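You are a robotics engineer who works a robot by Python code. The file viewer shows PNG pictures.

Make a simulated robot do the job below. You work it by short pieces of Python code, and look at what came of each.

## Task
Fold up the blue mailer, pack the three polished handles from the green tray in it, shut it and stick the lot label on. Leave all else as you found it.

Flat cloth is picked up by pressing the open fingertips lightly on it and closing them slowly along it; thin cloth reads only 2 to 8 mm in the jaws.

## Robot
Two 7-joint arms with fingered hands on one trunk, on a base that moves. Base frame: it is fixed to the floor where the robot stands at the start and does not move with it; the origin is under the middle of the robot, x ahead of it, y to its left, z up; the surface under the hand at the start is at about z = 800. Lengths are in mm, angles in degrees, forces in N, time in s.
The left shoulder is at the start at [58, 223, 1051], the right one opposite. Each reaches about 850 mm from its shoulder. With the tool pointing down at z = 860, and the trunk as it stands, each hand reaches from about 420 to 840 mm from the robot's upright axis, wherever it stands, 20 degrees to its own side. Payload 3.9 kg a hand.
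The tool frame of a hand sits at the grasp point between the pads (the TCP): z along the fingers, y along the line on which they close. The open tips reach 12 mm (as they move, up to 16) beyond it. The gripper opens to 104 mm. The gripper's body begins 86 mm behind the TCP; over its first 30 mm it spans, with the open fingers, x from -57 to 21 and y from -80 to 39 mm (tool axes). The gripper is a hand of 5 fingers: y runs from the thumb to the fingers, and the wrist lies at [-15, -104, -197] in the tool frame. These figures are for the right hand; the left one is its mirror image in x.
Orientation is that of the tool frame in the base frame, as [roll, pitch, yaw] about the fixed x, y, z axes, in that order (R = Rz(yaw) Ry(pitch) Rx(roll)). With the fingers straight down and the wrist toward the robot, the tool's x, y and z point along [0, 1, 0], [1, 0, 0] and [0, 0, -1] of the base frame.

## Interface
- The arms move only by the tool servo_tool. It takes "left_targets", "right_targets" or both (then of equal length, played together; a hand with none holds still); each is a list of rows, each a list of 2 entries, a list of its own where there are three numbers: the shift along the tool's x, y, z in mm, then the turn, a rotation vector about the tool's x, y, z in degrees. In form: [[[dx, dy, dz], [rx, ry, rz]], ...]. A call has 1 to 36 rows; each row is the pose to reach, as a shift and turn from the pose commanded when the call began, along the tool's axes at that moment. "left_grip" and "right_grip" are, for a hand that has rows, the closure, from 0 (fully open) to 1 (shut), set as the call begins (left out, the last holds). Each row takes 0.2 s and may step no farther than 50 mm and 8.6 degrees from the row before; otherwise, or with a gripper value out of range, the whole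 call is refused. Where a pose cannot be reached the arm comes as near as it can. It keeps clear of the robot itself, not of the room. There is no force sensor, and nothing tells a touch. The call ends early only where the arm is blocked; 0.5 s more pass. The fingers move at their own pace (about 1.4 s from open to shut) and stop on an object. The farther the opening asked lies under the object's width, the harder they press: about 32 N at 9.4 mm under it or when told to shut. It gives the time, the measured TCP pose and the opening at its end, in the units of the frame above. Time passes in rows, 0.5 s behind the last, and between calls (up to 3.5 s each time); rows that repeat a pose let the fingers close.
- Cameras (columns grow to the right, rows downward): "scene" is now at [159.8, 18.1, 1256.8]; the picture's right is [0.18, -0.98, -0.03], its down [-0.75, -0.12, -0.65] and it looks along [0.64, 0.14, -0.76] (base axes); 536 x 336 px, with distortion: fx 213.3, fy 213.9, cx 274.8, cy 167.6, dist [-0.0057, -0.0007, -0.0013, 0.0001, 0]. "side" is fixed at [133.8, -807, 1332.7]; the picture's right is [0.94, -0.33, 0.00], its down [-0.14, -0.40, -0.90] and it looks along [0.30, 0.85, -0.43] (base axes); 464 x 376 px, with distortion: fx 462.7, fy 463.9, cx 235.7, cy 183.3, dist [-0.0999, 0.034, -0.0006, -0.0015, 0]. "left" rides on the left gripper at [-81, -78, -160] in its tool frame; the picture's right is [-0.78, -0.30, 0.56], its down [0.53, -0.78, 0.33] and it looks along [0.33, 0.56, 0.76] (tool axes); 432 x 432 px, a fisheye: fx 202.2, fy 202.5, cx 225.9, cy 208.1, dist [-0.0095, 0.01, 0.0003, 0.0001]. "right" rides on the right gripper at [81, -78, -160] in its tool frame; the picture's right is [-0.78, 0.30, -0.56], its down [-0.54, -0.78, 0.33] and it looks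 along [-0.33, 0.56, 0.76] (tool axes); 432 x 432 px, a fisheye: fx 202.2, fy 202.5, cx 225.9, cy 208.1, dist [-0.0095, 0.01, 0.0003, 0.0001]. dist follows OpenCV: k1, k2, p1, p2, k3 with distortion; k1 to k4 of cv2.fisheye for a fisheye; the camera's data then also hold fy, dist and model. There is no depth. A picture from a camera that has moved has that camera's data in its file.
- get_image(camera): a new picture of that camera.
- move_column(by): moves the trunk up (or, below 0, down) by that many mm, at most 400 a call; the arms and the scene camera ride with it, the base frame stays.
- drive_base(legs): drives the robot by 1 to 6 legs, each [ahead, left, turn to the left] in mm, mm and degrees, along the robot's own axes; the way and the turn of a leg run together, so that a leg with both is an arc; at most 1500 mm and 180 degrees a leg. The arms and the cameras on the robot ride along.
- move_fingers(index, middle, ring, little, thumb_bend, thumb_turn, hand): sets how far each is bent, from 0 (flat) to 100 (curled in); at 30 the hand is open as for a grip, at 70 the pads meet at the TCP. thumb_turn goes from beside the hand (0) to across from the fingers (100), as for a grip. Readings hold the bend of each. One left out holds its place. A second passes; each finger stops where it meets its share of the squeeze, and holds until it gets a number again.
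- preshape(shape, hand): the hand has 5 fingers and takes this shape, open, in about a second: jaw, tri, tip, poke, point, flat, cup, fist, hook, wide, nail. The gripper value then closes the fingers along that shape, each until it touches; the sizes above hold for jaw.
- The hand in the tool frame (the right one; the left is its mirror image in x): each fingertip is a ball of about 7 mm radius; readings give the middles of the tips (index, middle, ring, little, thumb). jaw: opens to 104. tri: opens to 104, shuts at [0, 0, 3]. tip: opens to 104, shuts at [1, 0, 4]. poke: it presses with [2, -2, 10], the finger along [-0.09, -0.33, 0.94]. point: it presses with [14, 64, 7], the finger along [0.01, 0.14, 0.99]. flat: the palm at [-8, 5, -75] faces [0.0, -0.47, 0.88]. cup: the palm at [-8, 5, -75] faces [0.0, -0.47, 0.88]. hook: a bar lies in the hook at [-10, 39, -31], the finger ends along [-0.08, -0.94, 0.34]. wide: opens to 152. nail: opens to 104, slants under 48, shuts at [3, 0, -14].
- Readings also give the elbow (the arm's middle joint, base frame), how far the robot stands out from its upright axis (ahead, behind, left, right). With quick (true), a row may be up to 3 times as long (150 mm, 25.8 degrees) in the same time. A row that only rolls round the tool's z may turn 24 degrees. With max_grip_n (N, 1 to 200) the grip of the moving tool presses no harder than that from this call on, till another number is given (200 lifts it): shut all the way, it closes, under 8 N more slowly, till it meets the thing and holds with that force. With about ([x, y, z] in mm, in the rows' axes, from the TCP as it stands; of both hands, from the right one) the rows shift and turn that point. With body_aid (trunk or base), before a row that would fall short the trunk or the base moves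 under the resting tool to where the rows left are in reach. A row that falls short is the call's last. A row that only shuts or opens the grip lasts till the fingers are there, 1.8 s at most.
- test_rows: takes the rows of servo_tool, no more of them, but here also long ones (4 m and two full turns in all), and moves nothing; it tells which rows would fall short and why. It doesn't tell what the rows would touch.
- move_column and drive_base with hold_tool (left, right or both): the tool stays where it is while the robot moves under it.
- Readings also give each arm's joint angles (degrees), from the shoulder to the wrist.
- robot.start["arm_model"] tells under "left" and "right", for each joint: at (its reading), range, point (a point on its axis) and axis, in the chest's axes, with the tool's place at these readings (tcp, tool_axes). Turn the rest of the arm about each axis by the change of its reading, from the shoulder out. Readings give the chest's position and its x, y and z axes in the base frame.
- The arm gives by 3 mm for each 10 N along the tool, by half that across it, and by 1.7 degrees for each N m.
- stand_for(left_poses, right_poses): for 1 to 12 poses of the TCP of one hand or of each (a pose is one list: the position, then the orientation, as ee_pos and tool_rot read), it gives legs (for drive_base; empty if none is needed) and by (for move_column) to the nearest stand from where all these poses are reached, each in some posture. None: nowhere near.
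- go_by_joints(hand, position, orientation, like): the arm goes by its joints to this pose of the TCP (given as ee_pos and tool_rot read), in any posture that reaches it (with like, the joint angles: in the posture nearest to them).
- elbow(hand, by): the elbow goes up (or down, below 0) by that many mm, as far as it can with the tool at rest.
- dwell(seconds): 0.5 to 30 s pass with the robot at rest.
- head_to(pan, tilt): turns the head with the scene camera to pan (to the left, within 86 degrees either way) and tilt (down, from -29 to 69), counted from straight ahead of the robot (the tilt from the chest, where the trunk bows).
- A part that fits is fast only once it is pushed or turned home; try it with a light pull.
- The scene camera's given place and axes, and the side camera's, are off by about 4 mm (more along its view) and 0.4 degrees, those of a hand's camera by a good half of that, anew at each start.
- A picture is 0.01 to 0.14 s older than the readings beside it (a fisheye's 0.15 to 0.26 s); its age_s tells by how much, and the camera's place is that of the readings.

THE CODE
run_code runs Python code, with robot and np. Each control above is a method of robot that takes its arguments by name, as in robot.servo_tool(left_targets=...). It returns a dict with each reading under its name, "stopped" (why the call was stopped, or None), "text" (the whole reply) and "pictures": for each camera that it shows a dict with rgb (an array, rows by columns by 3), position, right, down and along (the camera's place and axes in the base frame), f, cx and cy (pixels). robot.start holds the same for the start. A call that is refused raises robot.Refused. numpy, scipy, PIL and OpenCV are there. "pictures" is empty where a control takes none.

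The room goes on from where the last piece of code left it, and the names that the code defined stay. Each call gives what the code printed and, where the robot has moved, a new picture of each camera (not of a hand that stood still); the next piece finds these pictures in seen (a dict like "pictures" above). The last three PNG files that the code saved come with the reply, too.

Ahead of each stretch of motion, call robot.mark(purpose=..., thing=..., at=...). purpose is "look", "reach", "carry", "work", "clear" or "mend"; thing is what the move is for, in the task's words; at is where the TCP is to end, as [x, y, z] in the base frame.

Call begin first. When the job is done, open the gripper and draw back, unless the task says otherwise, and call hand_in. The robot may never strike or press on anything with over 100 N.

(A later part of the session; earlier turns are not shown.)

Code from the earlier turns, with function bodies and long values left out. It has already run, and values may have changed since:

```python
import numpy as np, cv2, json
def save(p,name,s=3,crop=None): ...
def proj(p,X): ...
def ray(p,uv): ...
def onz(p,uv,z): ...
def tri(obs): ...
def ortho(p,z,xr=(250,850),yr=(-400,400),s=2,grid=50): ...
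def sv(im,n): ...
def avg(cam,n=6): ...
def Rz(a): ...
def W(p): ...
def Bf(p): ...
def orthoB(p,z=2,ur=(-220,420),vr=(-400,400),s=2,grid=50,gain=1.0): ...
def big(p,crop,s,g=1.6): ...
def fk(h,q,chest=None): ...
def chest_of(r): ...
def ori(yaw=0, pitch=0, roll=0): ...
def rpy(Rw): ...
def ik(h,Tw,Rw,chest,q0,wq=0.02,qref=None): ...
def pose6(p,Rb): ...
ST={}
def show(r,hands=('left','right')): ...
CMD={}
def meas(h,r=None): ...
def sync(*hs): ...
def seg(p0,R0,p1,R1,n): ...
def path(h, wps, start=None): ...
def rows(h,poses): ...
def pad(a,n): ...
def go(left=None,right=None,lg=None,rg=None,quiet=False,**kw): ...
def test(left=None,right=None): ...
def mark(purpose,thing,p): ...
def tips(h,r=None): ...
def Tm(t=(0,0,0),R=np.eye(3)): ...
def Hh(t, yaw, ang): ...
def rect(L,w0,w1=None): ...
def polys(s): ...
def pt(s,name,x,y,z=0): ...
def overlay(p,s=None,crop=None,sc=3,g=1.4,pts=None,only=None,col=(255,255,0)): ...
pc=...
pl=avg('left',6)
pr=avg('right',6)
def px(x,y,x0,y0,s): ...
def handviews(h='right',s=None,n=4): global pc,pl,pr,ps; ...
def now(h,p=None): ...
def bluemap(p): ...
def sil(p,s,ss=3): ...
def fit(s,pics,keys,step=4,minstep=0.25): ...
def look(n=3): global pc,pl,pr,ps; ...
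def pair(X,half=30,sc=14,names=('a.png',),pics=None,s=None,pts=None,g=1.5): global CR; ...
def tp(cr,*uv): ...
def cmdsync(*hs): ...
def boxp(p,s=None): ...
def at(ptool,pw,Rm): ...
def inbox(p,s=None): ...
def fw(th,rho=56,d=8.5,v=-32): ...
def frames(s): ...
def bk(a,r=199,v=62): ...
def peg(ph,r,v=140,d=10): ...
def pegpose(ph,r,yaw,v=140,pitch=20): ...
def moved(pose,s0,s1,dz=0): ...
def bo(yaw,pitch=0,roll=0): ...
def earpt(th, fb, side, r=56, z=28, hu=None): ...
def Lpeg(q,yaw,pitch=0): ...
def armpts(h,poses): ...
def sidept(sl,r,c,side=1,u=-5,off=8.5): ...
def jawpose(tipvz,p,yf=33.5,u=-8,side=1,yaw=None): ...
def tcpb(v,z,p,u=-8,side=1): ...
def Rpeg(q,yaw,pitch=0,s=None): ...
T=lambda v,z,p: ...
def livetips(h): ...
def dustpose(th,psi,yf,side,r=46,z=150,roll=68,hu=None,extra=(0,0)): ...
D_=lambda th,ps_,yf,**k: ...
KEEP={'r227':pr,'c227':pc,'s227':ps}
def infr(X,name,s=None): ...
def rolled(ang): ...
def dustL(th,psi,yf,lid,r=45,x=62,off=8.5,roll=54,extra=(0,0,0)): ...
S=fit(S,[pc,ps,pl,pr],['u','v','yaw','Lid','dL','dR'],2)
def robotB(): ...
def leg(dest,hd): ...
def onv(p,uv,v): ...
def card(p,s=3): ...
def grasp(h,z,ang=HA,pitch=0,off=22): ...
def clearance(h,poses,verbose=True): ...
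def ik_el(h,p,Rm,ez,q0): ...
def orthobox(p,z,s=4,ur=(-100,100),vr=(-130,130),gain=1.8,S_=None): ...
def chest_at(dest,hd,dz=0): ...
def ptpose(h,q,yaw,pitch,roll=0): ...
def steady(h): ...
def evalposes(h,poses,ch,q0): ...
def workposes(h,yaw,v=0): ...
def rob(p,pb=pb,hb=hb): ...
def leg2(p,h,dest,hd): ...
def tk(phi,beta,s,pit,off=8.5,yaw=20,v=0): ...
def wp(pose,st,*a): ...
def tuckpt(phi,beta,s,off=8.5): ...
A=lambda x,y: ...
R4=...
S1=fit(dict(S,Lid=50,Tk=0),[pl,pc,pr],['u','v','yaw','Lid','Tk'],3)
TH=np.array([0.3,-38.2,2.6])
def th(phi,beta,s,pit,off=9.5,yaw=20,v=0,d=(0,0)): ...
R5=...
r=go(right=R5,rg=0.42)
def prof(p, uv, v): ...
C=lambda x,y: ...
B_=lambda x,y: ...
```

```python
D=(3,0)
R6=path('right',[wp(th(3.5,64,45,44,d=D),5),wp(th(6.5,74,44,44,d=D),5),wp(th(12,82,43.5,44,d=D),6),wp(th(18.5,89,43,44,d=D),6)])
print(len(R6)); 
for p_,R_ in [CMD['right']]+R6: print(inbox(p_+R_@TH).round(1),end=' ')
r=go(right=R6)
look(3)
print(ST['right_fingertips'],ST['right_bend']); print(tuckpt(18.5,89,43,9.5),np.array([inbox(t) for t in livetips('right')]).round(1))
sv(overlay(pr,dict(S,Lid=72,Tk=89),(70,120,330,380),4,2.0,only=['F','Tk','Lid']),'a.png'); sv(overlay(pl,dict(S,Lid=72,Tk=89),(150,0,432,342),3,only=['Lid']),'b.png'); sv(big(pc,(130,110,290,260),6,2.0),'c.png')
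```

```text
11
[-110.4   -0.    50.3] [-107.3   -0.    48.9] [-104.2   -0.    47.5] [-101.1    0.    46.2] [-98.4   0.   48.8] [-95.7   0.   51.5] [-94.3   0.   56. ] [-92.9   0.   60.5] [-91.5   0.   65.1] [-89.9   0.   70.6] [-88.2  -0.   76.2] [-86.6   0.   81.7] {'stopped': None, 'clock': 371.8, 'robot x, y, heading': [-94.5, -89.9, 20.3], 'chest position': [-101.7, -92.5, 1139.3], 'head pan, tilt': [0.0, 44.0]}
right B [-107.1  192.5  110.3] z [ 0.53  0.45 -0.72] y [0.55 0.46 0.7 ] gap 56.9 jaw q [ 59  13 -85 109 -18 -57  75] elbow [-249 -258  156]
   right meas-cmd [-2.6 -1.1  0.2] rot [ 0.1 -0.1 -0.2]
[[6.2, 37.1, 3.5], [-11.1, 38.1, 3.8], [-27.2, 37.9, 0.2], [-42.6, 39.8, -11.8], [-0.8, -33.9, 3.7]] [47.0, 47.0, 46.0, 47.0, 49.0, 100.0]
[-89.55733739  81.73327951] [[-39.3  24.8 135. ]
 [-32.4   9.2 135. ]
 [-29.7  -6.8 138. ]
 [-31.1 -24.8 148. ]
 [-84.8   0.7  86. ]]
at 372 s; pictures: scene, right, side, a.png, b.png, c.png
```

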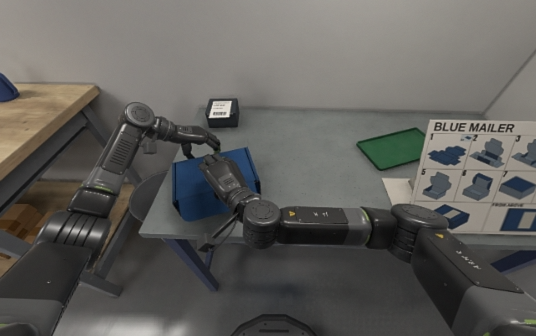

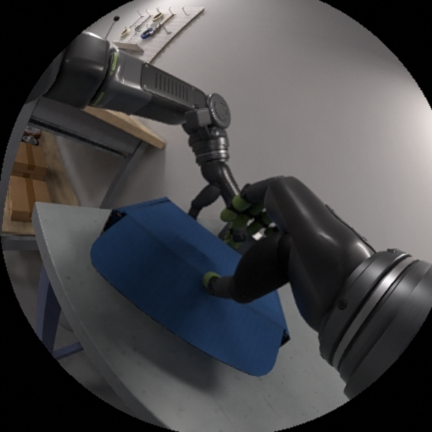

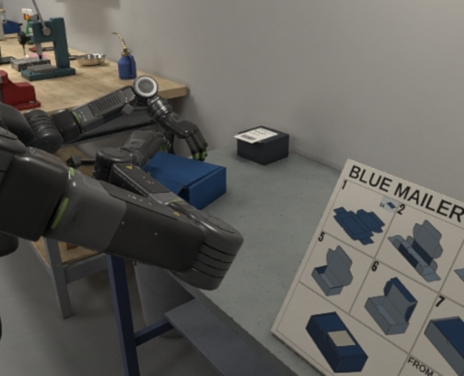

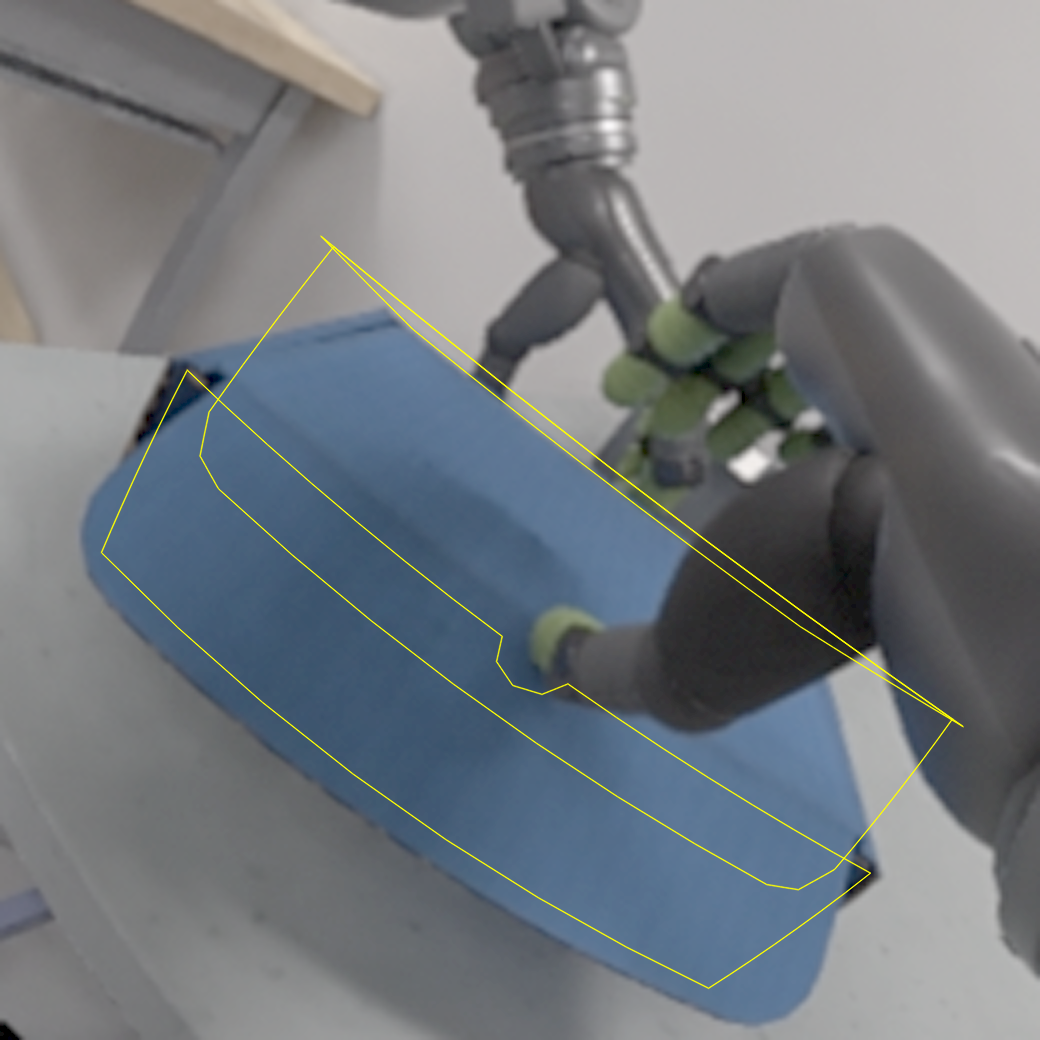

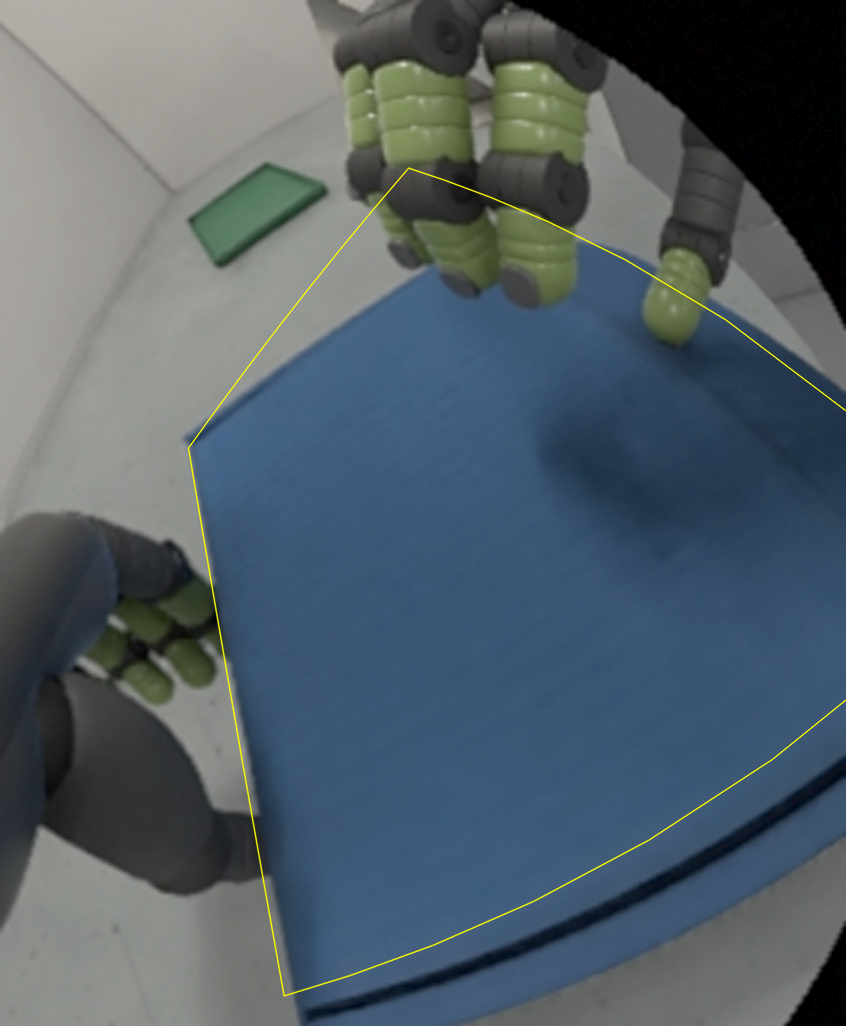

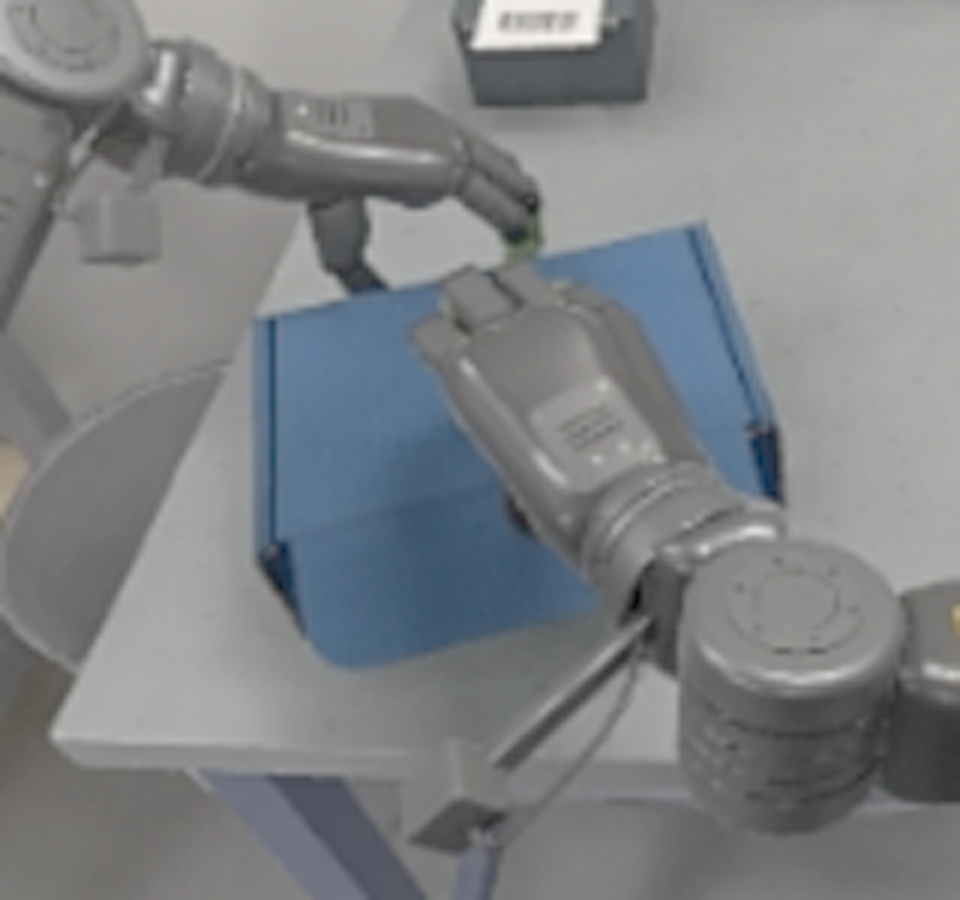

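```python
FI=np.array([-2.5,37.8,3.7])   # between index and middle tips, grip 0.42
def fg(u,z,pit,yaw=5,v=0):
    Rm=bo(yaw,pit); return at(FI,boxp([u,v,z]),Rm),Rm
def tp2(u,z,pit,yaw=20,v=0):
    Rm=bo(yaw,pit); return at(TH,boxp([u,v,z]),Rm),Rm
R7=path('right',[wp(tp2(-92,108,42),12),wp(tp2(-125,150,32,15),26),wp(fg(-135,165,16,8,5),30),wp(fg(-158,135,10,5),22)])
print(len(R7)); test(right=R7); armpts('right',R7[::3])
robot.mark(purpose='mend',thing='tuck flap of the blue mailer',at=W(R7[-1][0]).round(0).tolist())
r=go(right=R7)
look(3)
S1=fit(dict(S,Lid=70,Tk=25),[pc,pr],['Lid','Tk'],3); print({k:round(S1[k],1) for k in('u','v','yaw','Lid','Tk')})
print(ST['right_fingertips'],ST['right_bend']); print(np.array([inbox(t) for t in livetips('right')]).round(1))
sv(overlay(pr,S1,(50,70,330,350),3.6,2.0,only=['F','Tk','Lid']),'a.png'); sv(overlay(pl,S1,(150,0,432,342),3,only=['Lid','Tk']),'b.png'); sv(overlay(pc,S1,(130,110,290,260),6,2.0,only=['Lid','Tk']),'c.png')
```

```text
10
every row is in reach
right fingertips at the last pose, as now bent (base frame): [[204.0, 168.0, 936.0], [217.0, 156.0, 936.0], [227.0, 144.0, 940.0], [238.0, 132.0, 952.0], [158.0, 115.0, 925.0]]
[ 61  12 -85 109 -15 -58  74] err 0.0 elbow [-245. -256.  160.] wrist [-257.   45.  190.]
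[ 66  10 -82 114  -1 -70  69] err 0.0 elbow [-228. -243.  187.] wrist [-272.   51.  249.]
[ 69   3 -77 121  15 -96  68] err 0.0 elbow [-220. -205.  202.] wrist [-319.   60.  309.]
[  65    0  -77  123   21 -109   72] err 0.0 elbow [-230. -186.  184.] wrist [-344.   66.  308.]
{'stopped': None, 'clock': 374.3, 'robot x, y, heading': [-94.5, -89.9, 20.3], 'chest position': [-101.9, -92.4, 1138.9], 'head pan, tilt': [0.0, 44.0]}
right B [-230.8  135.1  134.9] z [ 0.16  0.08 -0.98] y [0.89 0.42 0.18] gap 60.3 jaw q [  70    1  -80  125   25 -108   78] elbow [-221 -190  212]
   right meas-cmd [-4.4 -3.2  2.8] rot [ 0.2 -0.1  0.2]
{'u': -43.1, 'v': 207.4, 'yaw': 20.4, 'Lid': 69.2, 'Tk': 19.4}
[[6.2, 37.1, 3.5], [-11.1, 38.1, 3.8], [-27.2, 37.9, 0.2], [-42.6, 39.8, -11.8], [0.0, -38.3, 3.2]] [47.0, 47.0, 46.0, 47.0, 48.0, 100.0]
[[-162.     9.   136. ]
 [-159.2   -8.5  136. ]
 [-158.7  -24.1  140. ]
 [-157.4  -40.3  152. ]
 [-235.3   -3.6  124. ]]
at 374 s; pictures: scene, right, side, a.png, b.png, c.png
```

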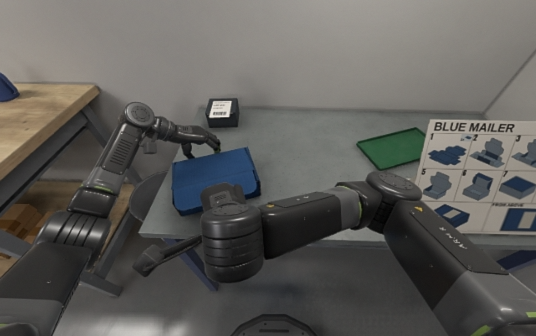

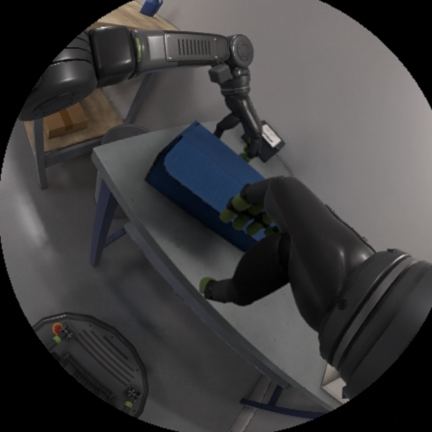

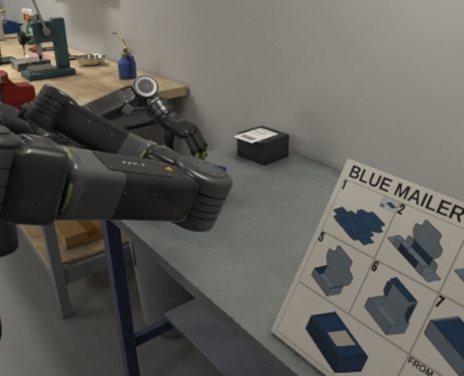

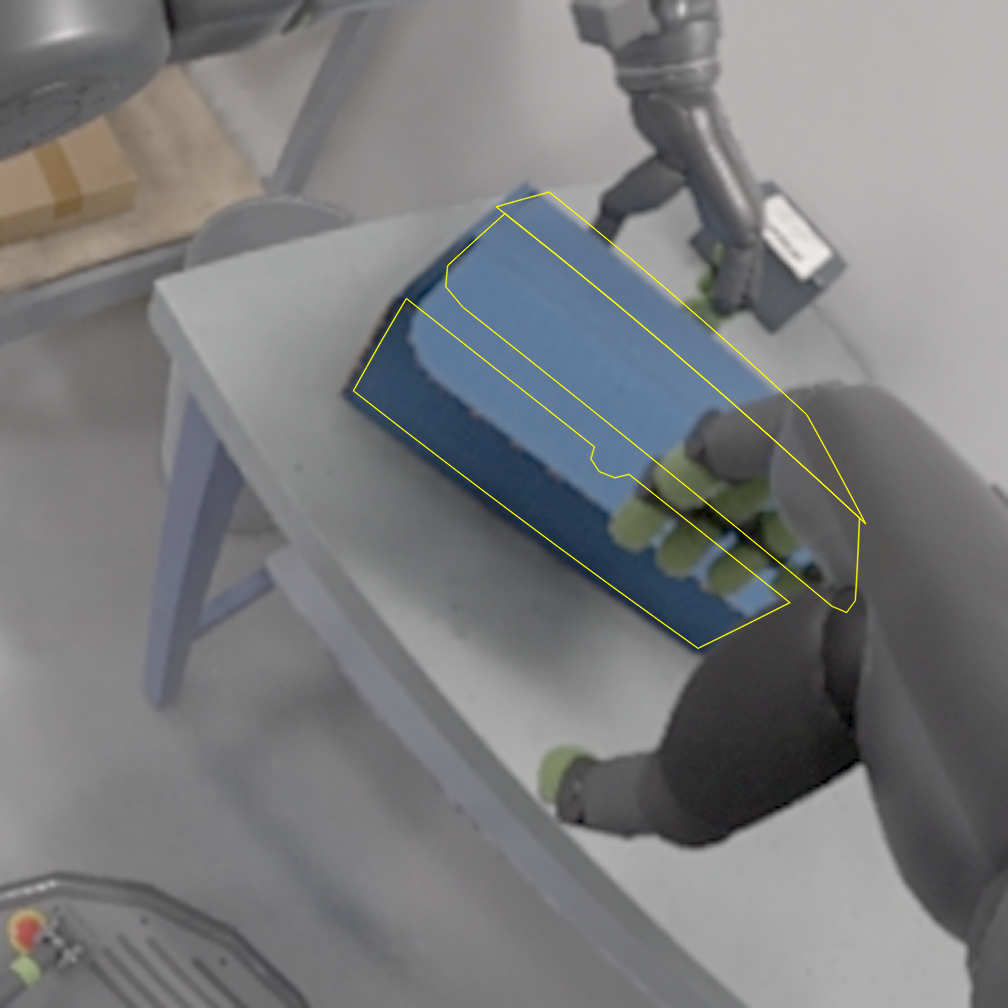

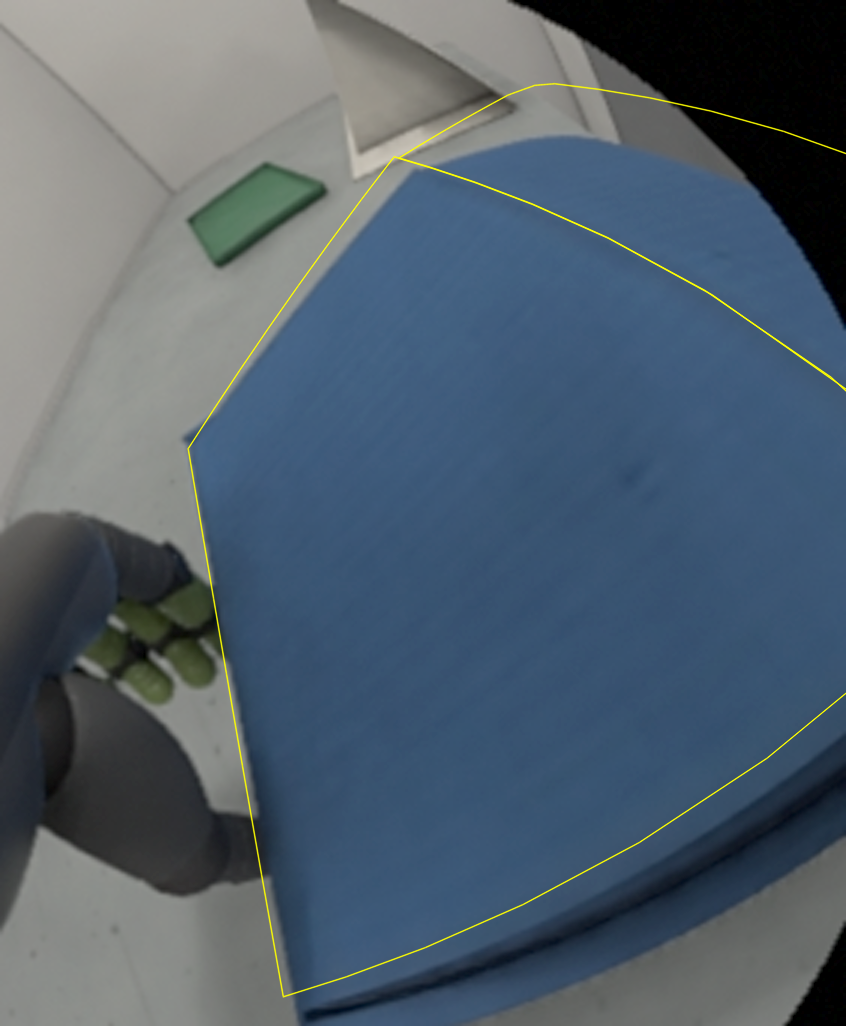

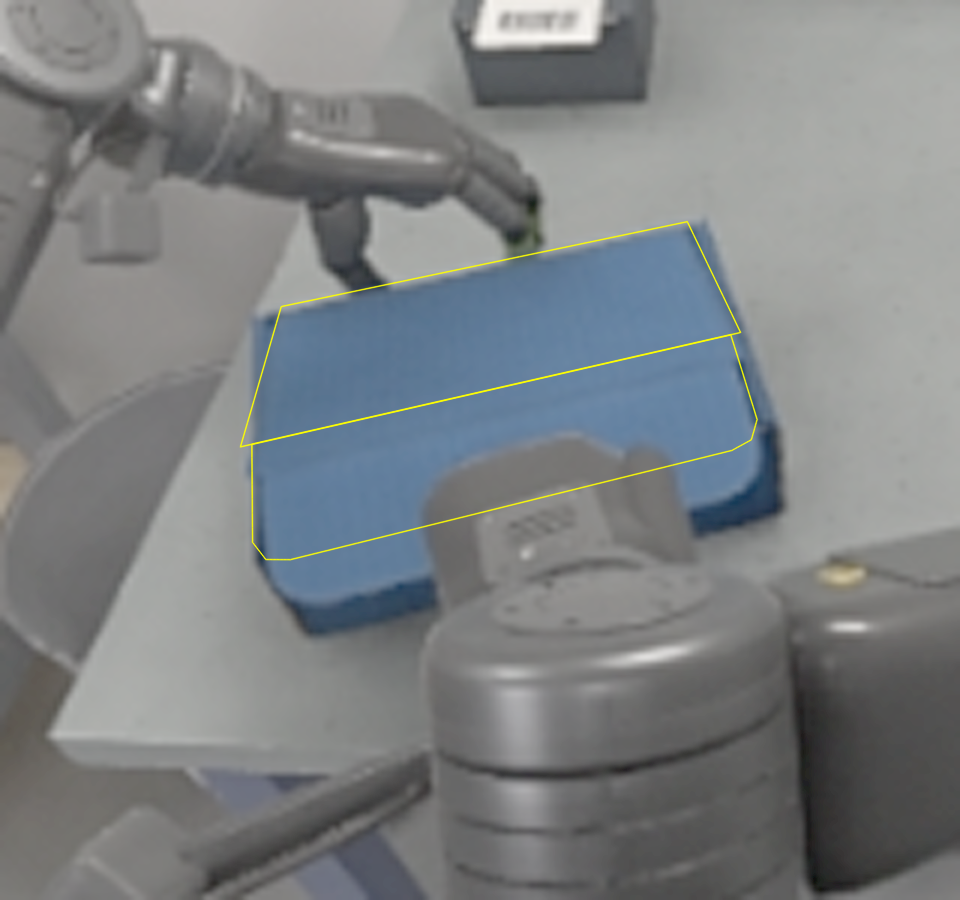

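```python
def uz(obs):
    # a line along the box's v: each pixel gives a ray in the (u,z) plane
    A=np.zeros((2,2));b=np.zeros(2);Ls=[]
    for p,uv in obs:
        o=inbox(Bf(p['position'])); d=inbox(Bf(p['position']+100*ray(p,uv)))-o; o=o[[0,2]]; d=d[[0,2]]/np.linalg.norm(d[[0,2]])
        M=np.eye(2)-np.outer(d,d); A+=M; b+=M@o; Ls.append((o,d))
    X=np.linalg.solve(A,b); return X.round(1),[round(float(np.cross(np.r_[d,0],np.r_[X-o,0])[2]),1) for o,d in Ls]
A=lambda x,y:(pl,px(x,y,150,0,3)); C=lambda x,y:(pc,px(x,y,130,110,6)); B_=lambda x,y:(pr,px(x,y,50,70,3.6))
cr,res=uz([A(500,200),A(700,288),C(330,460),C(700,370)]); print('crease',cr,res)
tpp,res=uz([A(690,162),A(740,180),C(400,583),C(700,508),B_(480,410),B_(570,478)]); print('tip',tpp,res)
print('phi',np.degrees(np.arctan2(cr[1]-73,76-cr[0])),'theta',np.degrees(np.arctan2(tpp[1]-cr[1]+1.5,cr[0]-tpp[0])),np.linalg.norm(tpp-cr))
sv(big(pr,(40,310,100,370),12,1.5),'a.png')
```

```text
crease [-70.5 114.9] [-1.3, 1.3, 0.8, -0.7]
tip [-134.3  103.4] [0.1, 0.0, -0.7, -0.0, 0.6, 0.1]
phi 15.960891018055168 theta -8.90805242607364 64.82815746263348
at 374 s; pictures: a.png
```

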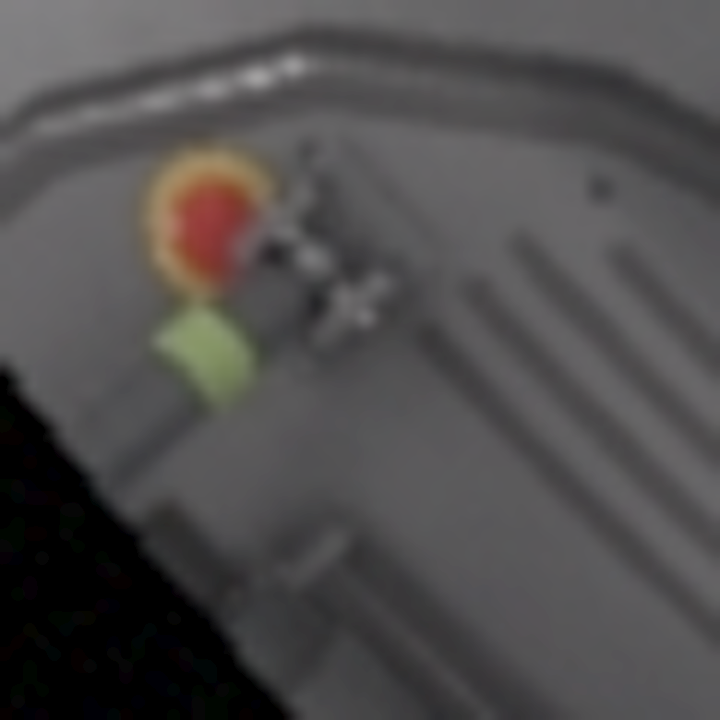

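```python
R8=path('right',[wp(fg(-153,110,10),14),wp(fg(-146,92,10),10),wp(fg(-136,90,10),5),wp(fg(-120,85,11),6),wp(fg(-100,83.5,12),6)])
print(len(R8)); test(right=R8+[fg(-70,83.5,13)])
robot.mark(purpose='work',thing='tuck flap of the blue mailer',at=W(fg(-70,83.5,13)[0]).round(0).tolist())
r=go(right=R8)
look(3)
print(ST['right_fingertips'],ST['right_bend']); print(np.array([inbox(t) for t in livetips('right')]).round(1))
sv(big(pr,(50,70,330,350),3.6,2.0),'a.png'); sv(big(pl,(150,0,432,342),3),'b.png'); sv(big(pc,(130,110,290,260),6,2.0),'c.png')
```

```text
14
every row is in reach
right fingertips at the last pose, as now bent (base frame): [[274.0, 222.0, 885.0], [286.0, 211.0, 885.0], [296.0, 198.0, 889.0], [307.0, 186.0, 901.0], [224.0, 168.0, 869.0]]
{'stopped': None, 'clock': 377.7, 'robot x, y, heading': [-94.5, -89.9, 20.3], 'chest position': [-102.0, -92.7, 1139.4], 'head pan, tilt': [0.0, 44.0]}
right B [-176.   158.2   82.6] z [ 0.19  0.08 -0.98] y [0.89 0.42 0.21] gap 60.5 jaw q [ 68   4 -85 113  18 -93  76] elbow [-224 -207  193]
   right meas-cmd [-4.  -0.4  3.3] rot [-0.2  0.  -0.3]
[[6.2, 37.1, 3.5], [-11.2, 38.7, 3.7], [-27.7, 38.0, 1.1], [-42.6, 39.8, -11.8], [0.0, -38.3, 3.2]] [47.0, 46.0, 47.0, 47.0, 48.0, 100.0]
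[[-103.6    9.    85. ]
 [-100.1   -7.6   85. ]
 [-100.9  -24.8   89. ]
 [ -99.8  -39.6  101. ]
 [-176.2   -2.7   70. ]]
at 378 s; pictures: scene, right, side, a.png, b.png, c.png
```

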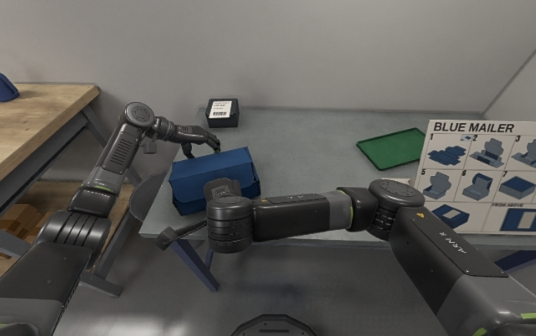

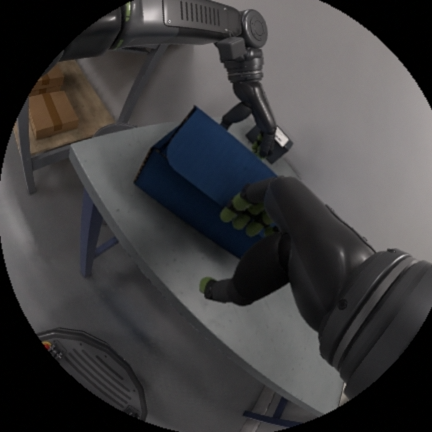

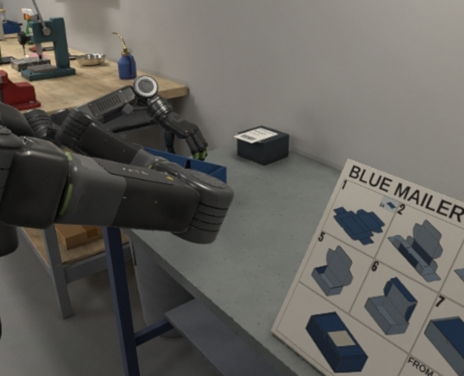

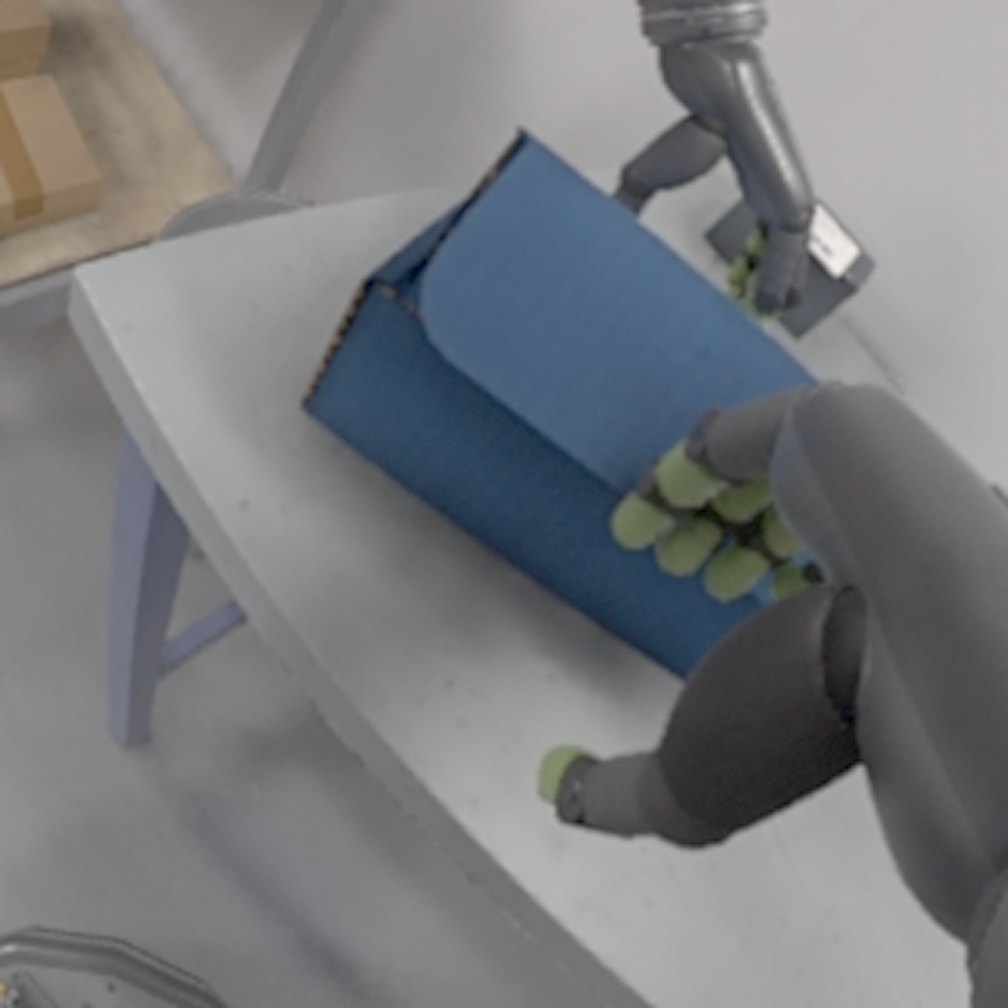

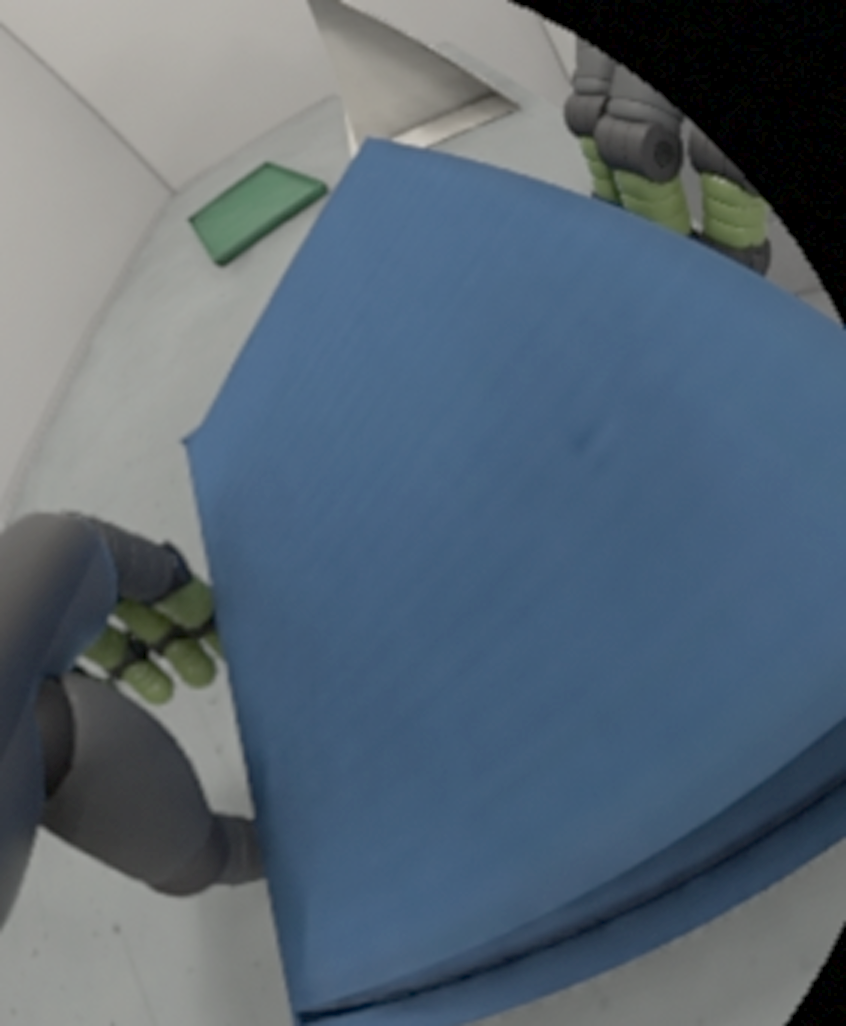

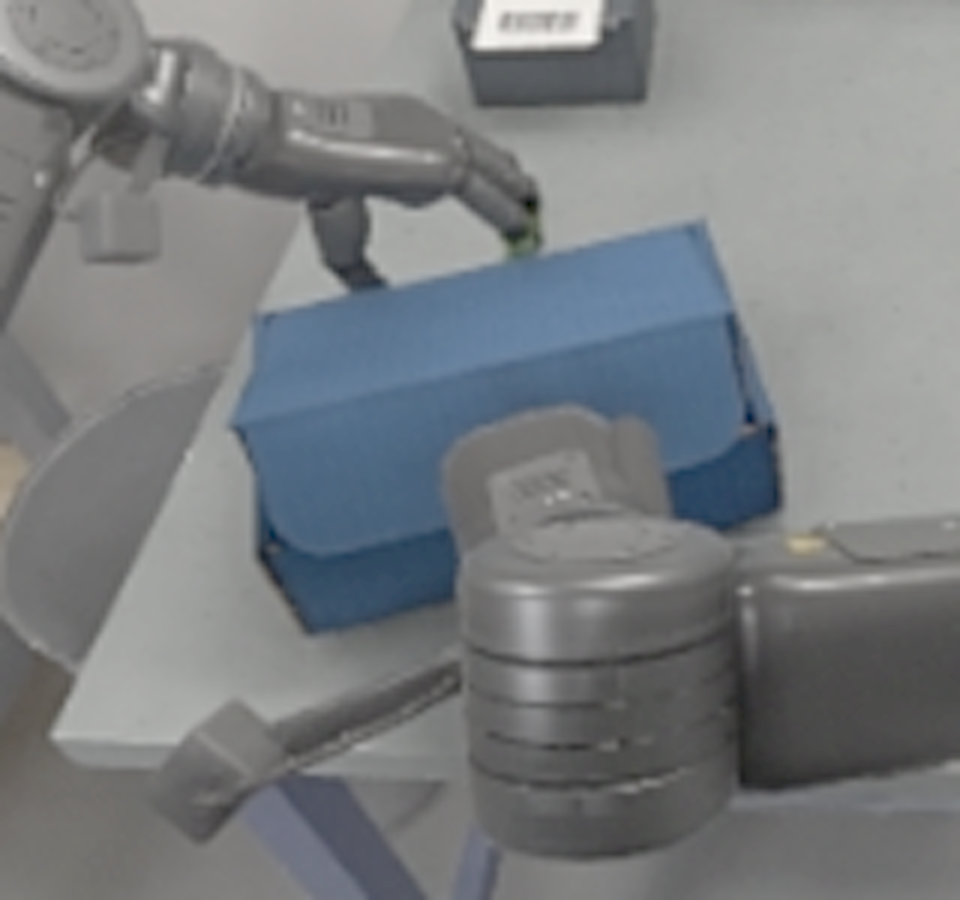

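```python
KEEP['r378']=pr
A=lambda x,y:(pl,px(x,y,150,0,3)); C=lambda x,y:(pc,px(x,y,130,110,6)); B_=lambda x,y:(pr,px(x,y,50,70,3.6))
cr,res=uz([A(500,169),A(800,294),C(330,405),C(650,328),B_(600,190),B_(750,322)]); print('crease',cr,res)
tpp,res=uz([C(400,541),C(690,465),B_(500,408),B_(590,476)]); print('tip',tpp,res)
def state(cr,tpp):
    ph=np.degrees(np.arctan2(cr[1]-73,76-cr[0])); t=np.degrees(np.arctan2(tpp[1]-cr[1],cr[0]-tpp[0])); print('phi',round(ph,1),'theta',round(t,1),'beta',round(ph-t,1),'len',round(np.linalg.norm(tpp-cr),1),round(np.hypot(cr[1]-73,76-cr[0]),1))
state(cr,tpp)
# finger profile from the left camera: DIP and PIP joint centres of the middle finger on the plane v=-16 (its outer side is v=-8+8)
print('PIP',prof(*A(665,152),0), 'cam',inbox(Bf(pl['position'])).round(0))
p_,R_=meas('right'); print(R_.T@(boxp(prof(*A(665,152),0))-p_))
for key,crop,pts_ in (('l369',(150,0,3),{'mid PIP':(617,122),'mid DIP':(618,262),'idx DIP':(708,272)}),):
    print(key)
```

```text
crease [-59.5 136.2] [-0.7, 1.3, 0.4, -1.7, 0.5, 0.9]
tip [-86.3  70.3] [0.9, -0.9, 0.3, -0.3]
phi 25.0 theta -67.9 beta 92.9 len 71.1 149.5
PIP [-95.   -0.  129.1] cam [  3. 120. 193.]
[ -4.21905753  55.11318716 -35.89234909]
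l369
at 378 s; pictures: none, as the robot has not moved
```

```python
def ft(phi,beta,s,pit,off=8.5,yaw=5,d=(0,0)):
    q=tuckpt(phi,beta,s,off)+d; return fg(q[0],q[1],pit,yaw)
R9=path('right',[wp(fg(-88,87,16),5),wp(fg(-76,88,21),5)])
test(right=R9)
r=go(right=R9)
look(2); KEEP['r380']=pr; KEEP['c380']=pc; KEEP['l380']=pl
print(np.array([inbox(t) for t in livetips('right')]).round(1))
sv(big(pr,(50,70,330,350),3.6,2.0),'a.png'); sv(big(pl,(150,0,432,342),3),'b.png'); sv(big(pc,(130,110,290,260),6,2.0),'c.png')
```

```text
every row is in reach
right fingertips at the last pose, as now bent (base frame): [[269.0, 219.0, 889.0], [282.0, 208.0, 890.0], [292.0, 194.0, 893.0], [300.0, 181.0, 905.0], [222.0, 167.0, 863.0]]
{'stopped': None, 'clock': 379.5, 'robot x, y, heading': [-94.5, -89.9, 20.3], 'chest position': [-101.7, -91.9, 1140.7], 'head pan, tilt': [0.0, 44.0]}
right B [-151.6  168.6   80. ] z [ 0.32  0.15 -0.93] y [0.84 0.4  0.36] gap 59.6 jaw q [ 67   5 -89 112   7 -88  79] elbow [-224 -210  192]
   right meas-cmd [-3.1  1.2  2.1] rot [-0.1 -0.  -0.2]
[[ -79.4    9.2   89. ]
 [ -77.3   -7.7   89. ]
 [ -76.7  -24.7   93. ]
 [ -78.4  -39.9  105. ]
 [-148.4   -2.9   63. ]]
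at 380 s; pictures: scene, right, side, a.png, b.png, c.png
```

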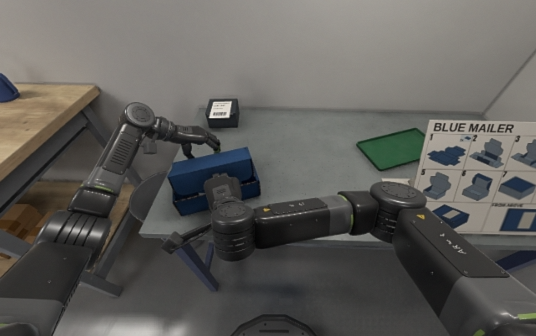

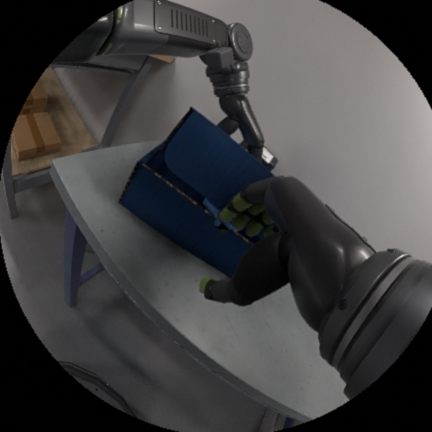

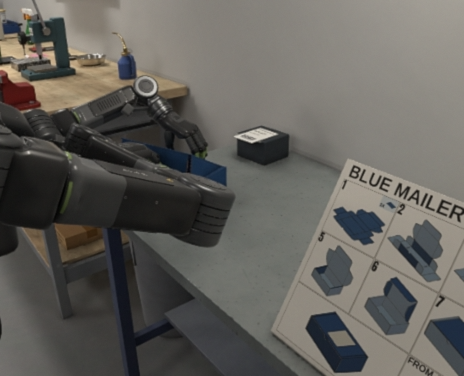

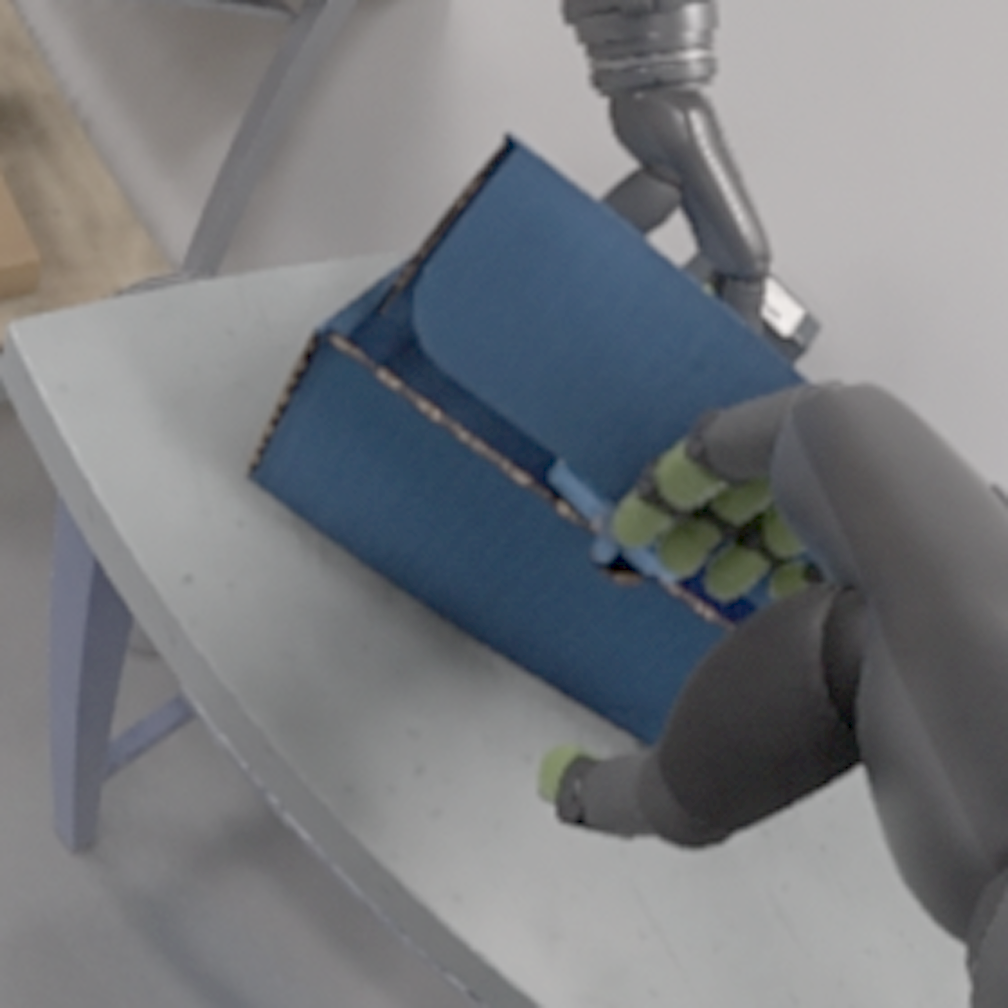

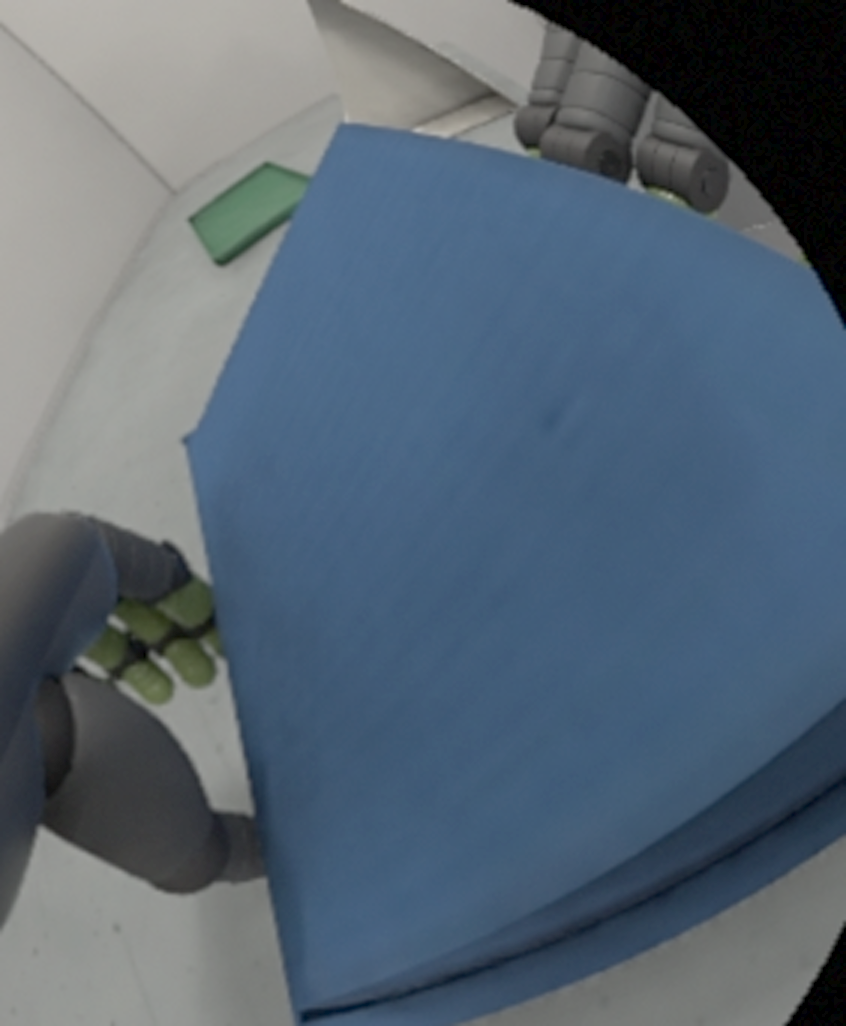

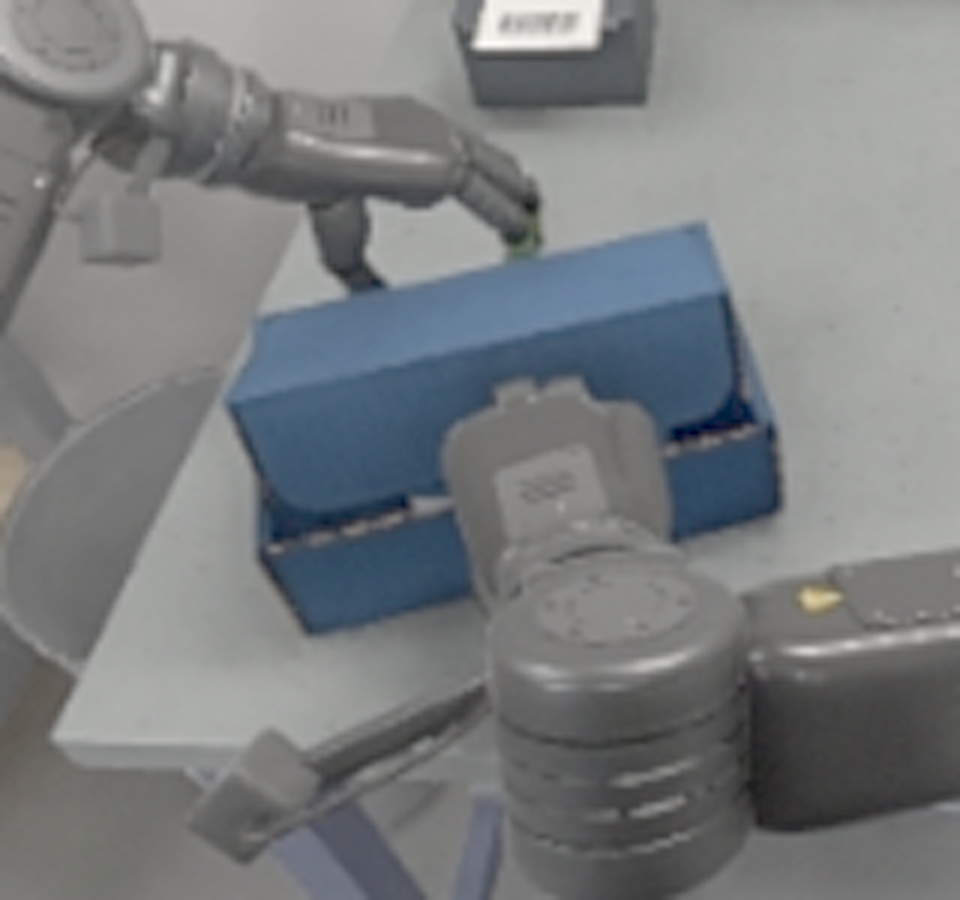

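```python
A=lambda x,y:(pl,px(x,y,150,0,3)); C=lambda x,y:(pc,px(x,y,130,110,6)); B_=lambda x,y:(pr,px(x,y,50,70,3.6))
cr,res=uz([A(500,150),A(780,250),C(330,382),C(650,310),B_(600,201),B_(790,371)]); print('crease',cr,res)
def onray(ob,cr,L=66):
    p,uv=ob; o=inbox(Bf(p['position'])); d=inbox(Bf(p['position']+100*ray(p,uv)))-o; o=o[[0,2]]; d=d[[0,2]]/np.linalg.norm(d[[0,2]])
    b=(o-cr)@d; c=(o-cr)@(o-cr)-L*L; 
    if b*b<c: return None
    return [(o+t*d).round(1) for t in(-b-np.sqrt(b*b-c),-b+np.sqrt(b*b-c))]
for ob in (C(380,500),C(680,425),B_(490,408),B_(550,457)): print(onray(ob,cr))
print('wall top',uz([C(380,525),C(700,441),B_(420,405),B_(540,490)]))
def uzray(ob,z):
    p,uv=ob; return inbox(Bf(onz(p,uv,800+z))).round(1)
print([uzray(ob,71.5) for ob in [C(380,525),C(700,441),B_(420,405),B_(540,490),B_(620,575)]])
```

```text
crease [-55.  146.4] [-1.0, 0.3, 0.7, 0.3, -1.5, 0.3]
[array([-120.9,  143.6]), array([-71. ,  82.4])]
[array([-121. ,  145.2]), array([-69.2,  82. ])]
[array([-108.3,  107.5]), array([-69.5,  82. ])]
[array([-107.1,  105.9]), array([-72. ,  82.6])]
wall top (array([-75.1,  72.2]), [1.2, -1.2, 0.6, -0.6])
[array([-76.1,  66.2,  71.5]), array([-73. , -80.3,  71.5]), array([-75.2,  81.4,  71.5]), array([-73.2,  36.5,  71.5]), array([-84.1,   2.4,  71.5])]
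at 380 s; pictures: none, as the robot has not moved
```

```python
print(tuckpt(29.5,106,61),inbox(CMD['right'][0]+CMD['right'][1]@FI).round(1))
R10=path('right',[wp(ft(29.5,92,61,24),8),wp(ft(29.5,78,60,28),8),wp(ft(29.5,64,58,32),8),wp(ft(29.5,62,46,38,off=13),8)])
print(len(R10)); test(right=R10)
robot.mark(purpose='work',thing='tuck flap of the blue mailer',at=W(R10[-1][0]).round(0).tolist())
r=go(right=R10)
look(3); KEEP['r382']=pr; KEEP['c382']=pc; KEEP['l382']=pl
print(np.array([inbox(t) for t in livetips('right')]).round(1))
sv(big(pr,(50,100,330,380),3.6,2.0),'a.png'); sv(big(pl,(150,0,432,342),3),'b.png'); sv(big(pc,(130,110,290,260),6,2.0),'c.png')
```

```text
[-77.05866591  88.03325446] [-76.   0.  88.]
8
every row is in reach
right fingertips at the last pose, as now bent (base frame): [[250.0, 204.0, 933.0], [262.0, 192.0, 933.0], [272.0, 178.0, 936.0], [278.0, 163.0, 947.0], [210.0, 159.0, 887.0]]
{'stopped': None, 'clock': 381.6, 'robot x, y, heading': [-94.5, -90.0, 20.3], 'chest position': [-101.5, -91.7, 1140.2], 'head pan, tilt': [0.0, 44.0]}
right B [-169.2  160.3  113.7] z [ 0.56  0.27 -0.79] y [0.71 0.34 0.62] gap 60.1 jaw q [ 67   6 -97 120 -14 -93  85] elbow [-229 -221  187]
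   right meas-cmd [-2.  -0.7  2.4] rot [ 0.1 -0.2 -0. ]
[[-103.6    9.   133. ]
 [-102.1   -8.6  133. ]
 [-102.3  -25.   136. ]
 [-106.8  -40.5  147. ]
 [-162.8   -1.8   87. ]]
at 382 s; pictures: scene, right, side, a.png, b.png, c.png
```

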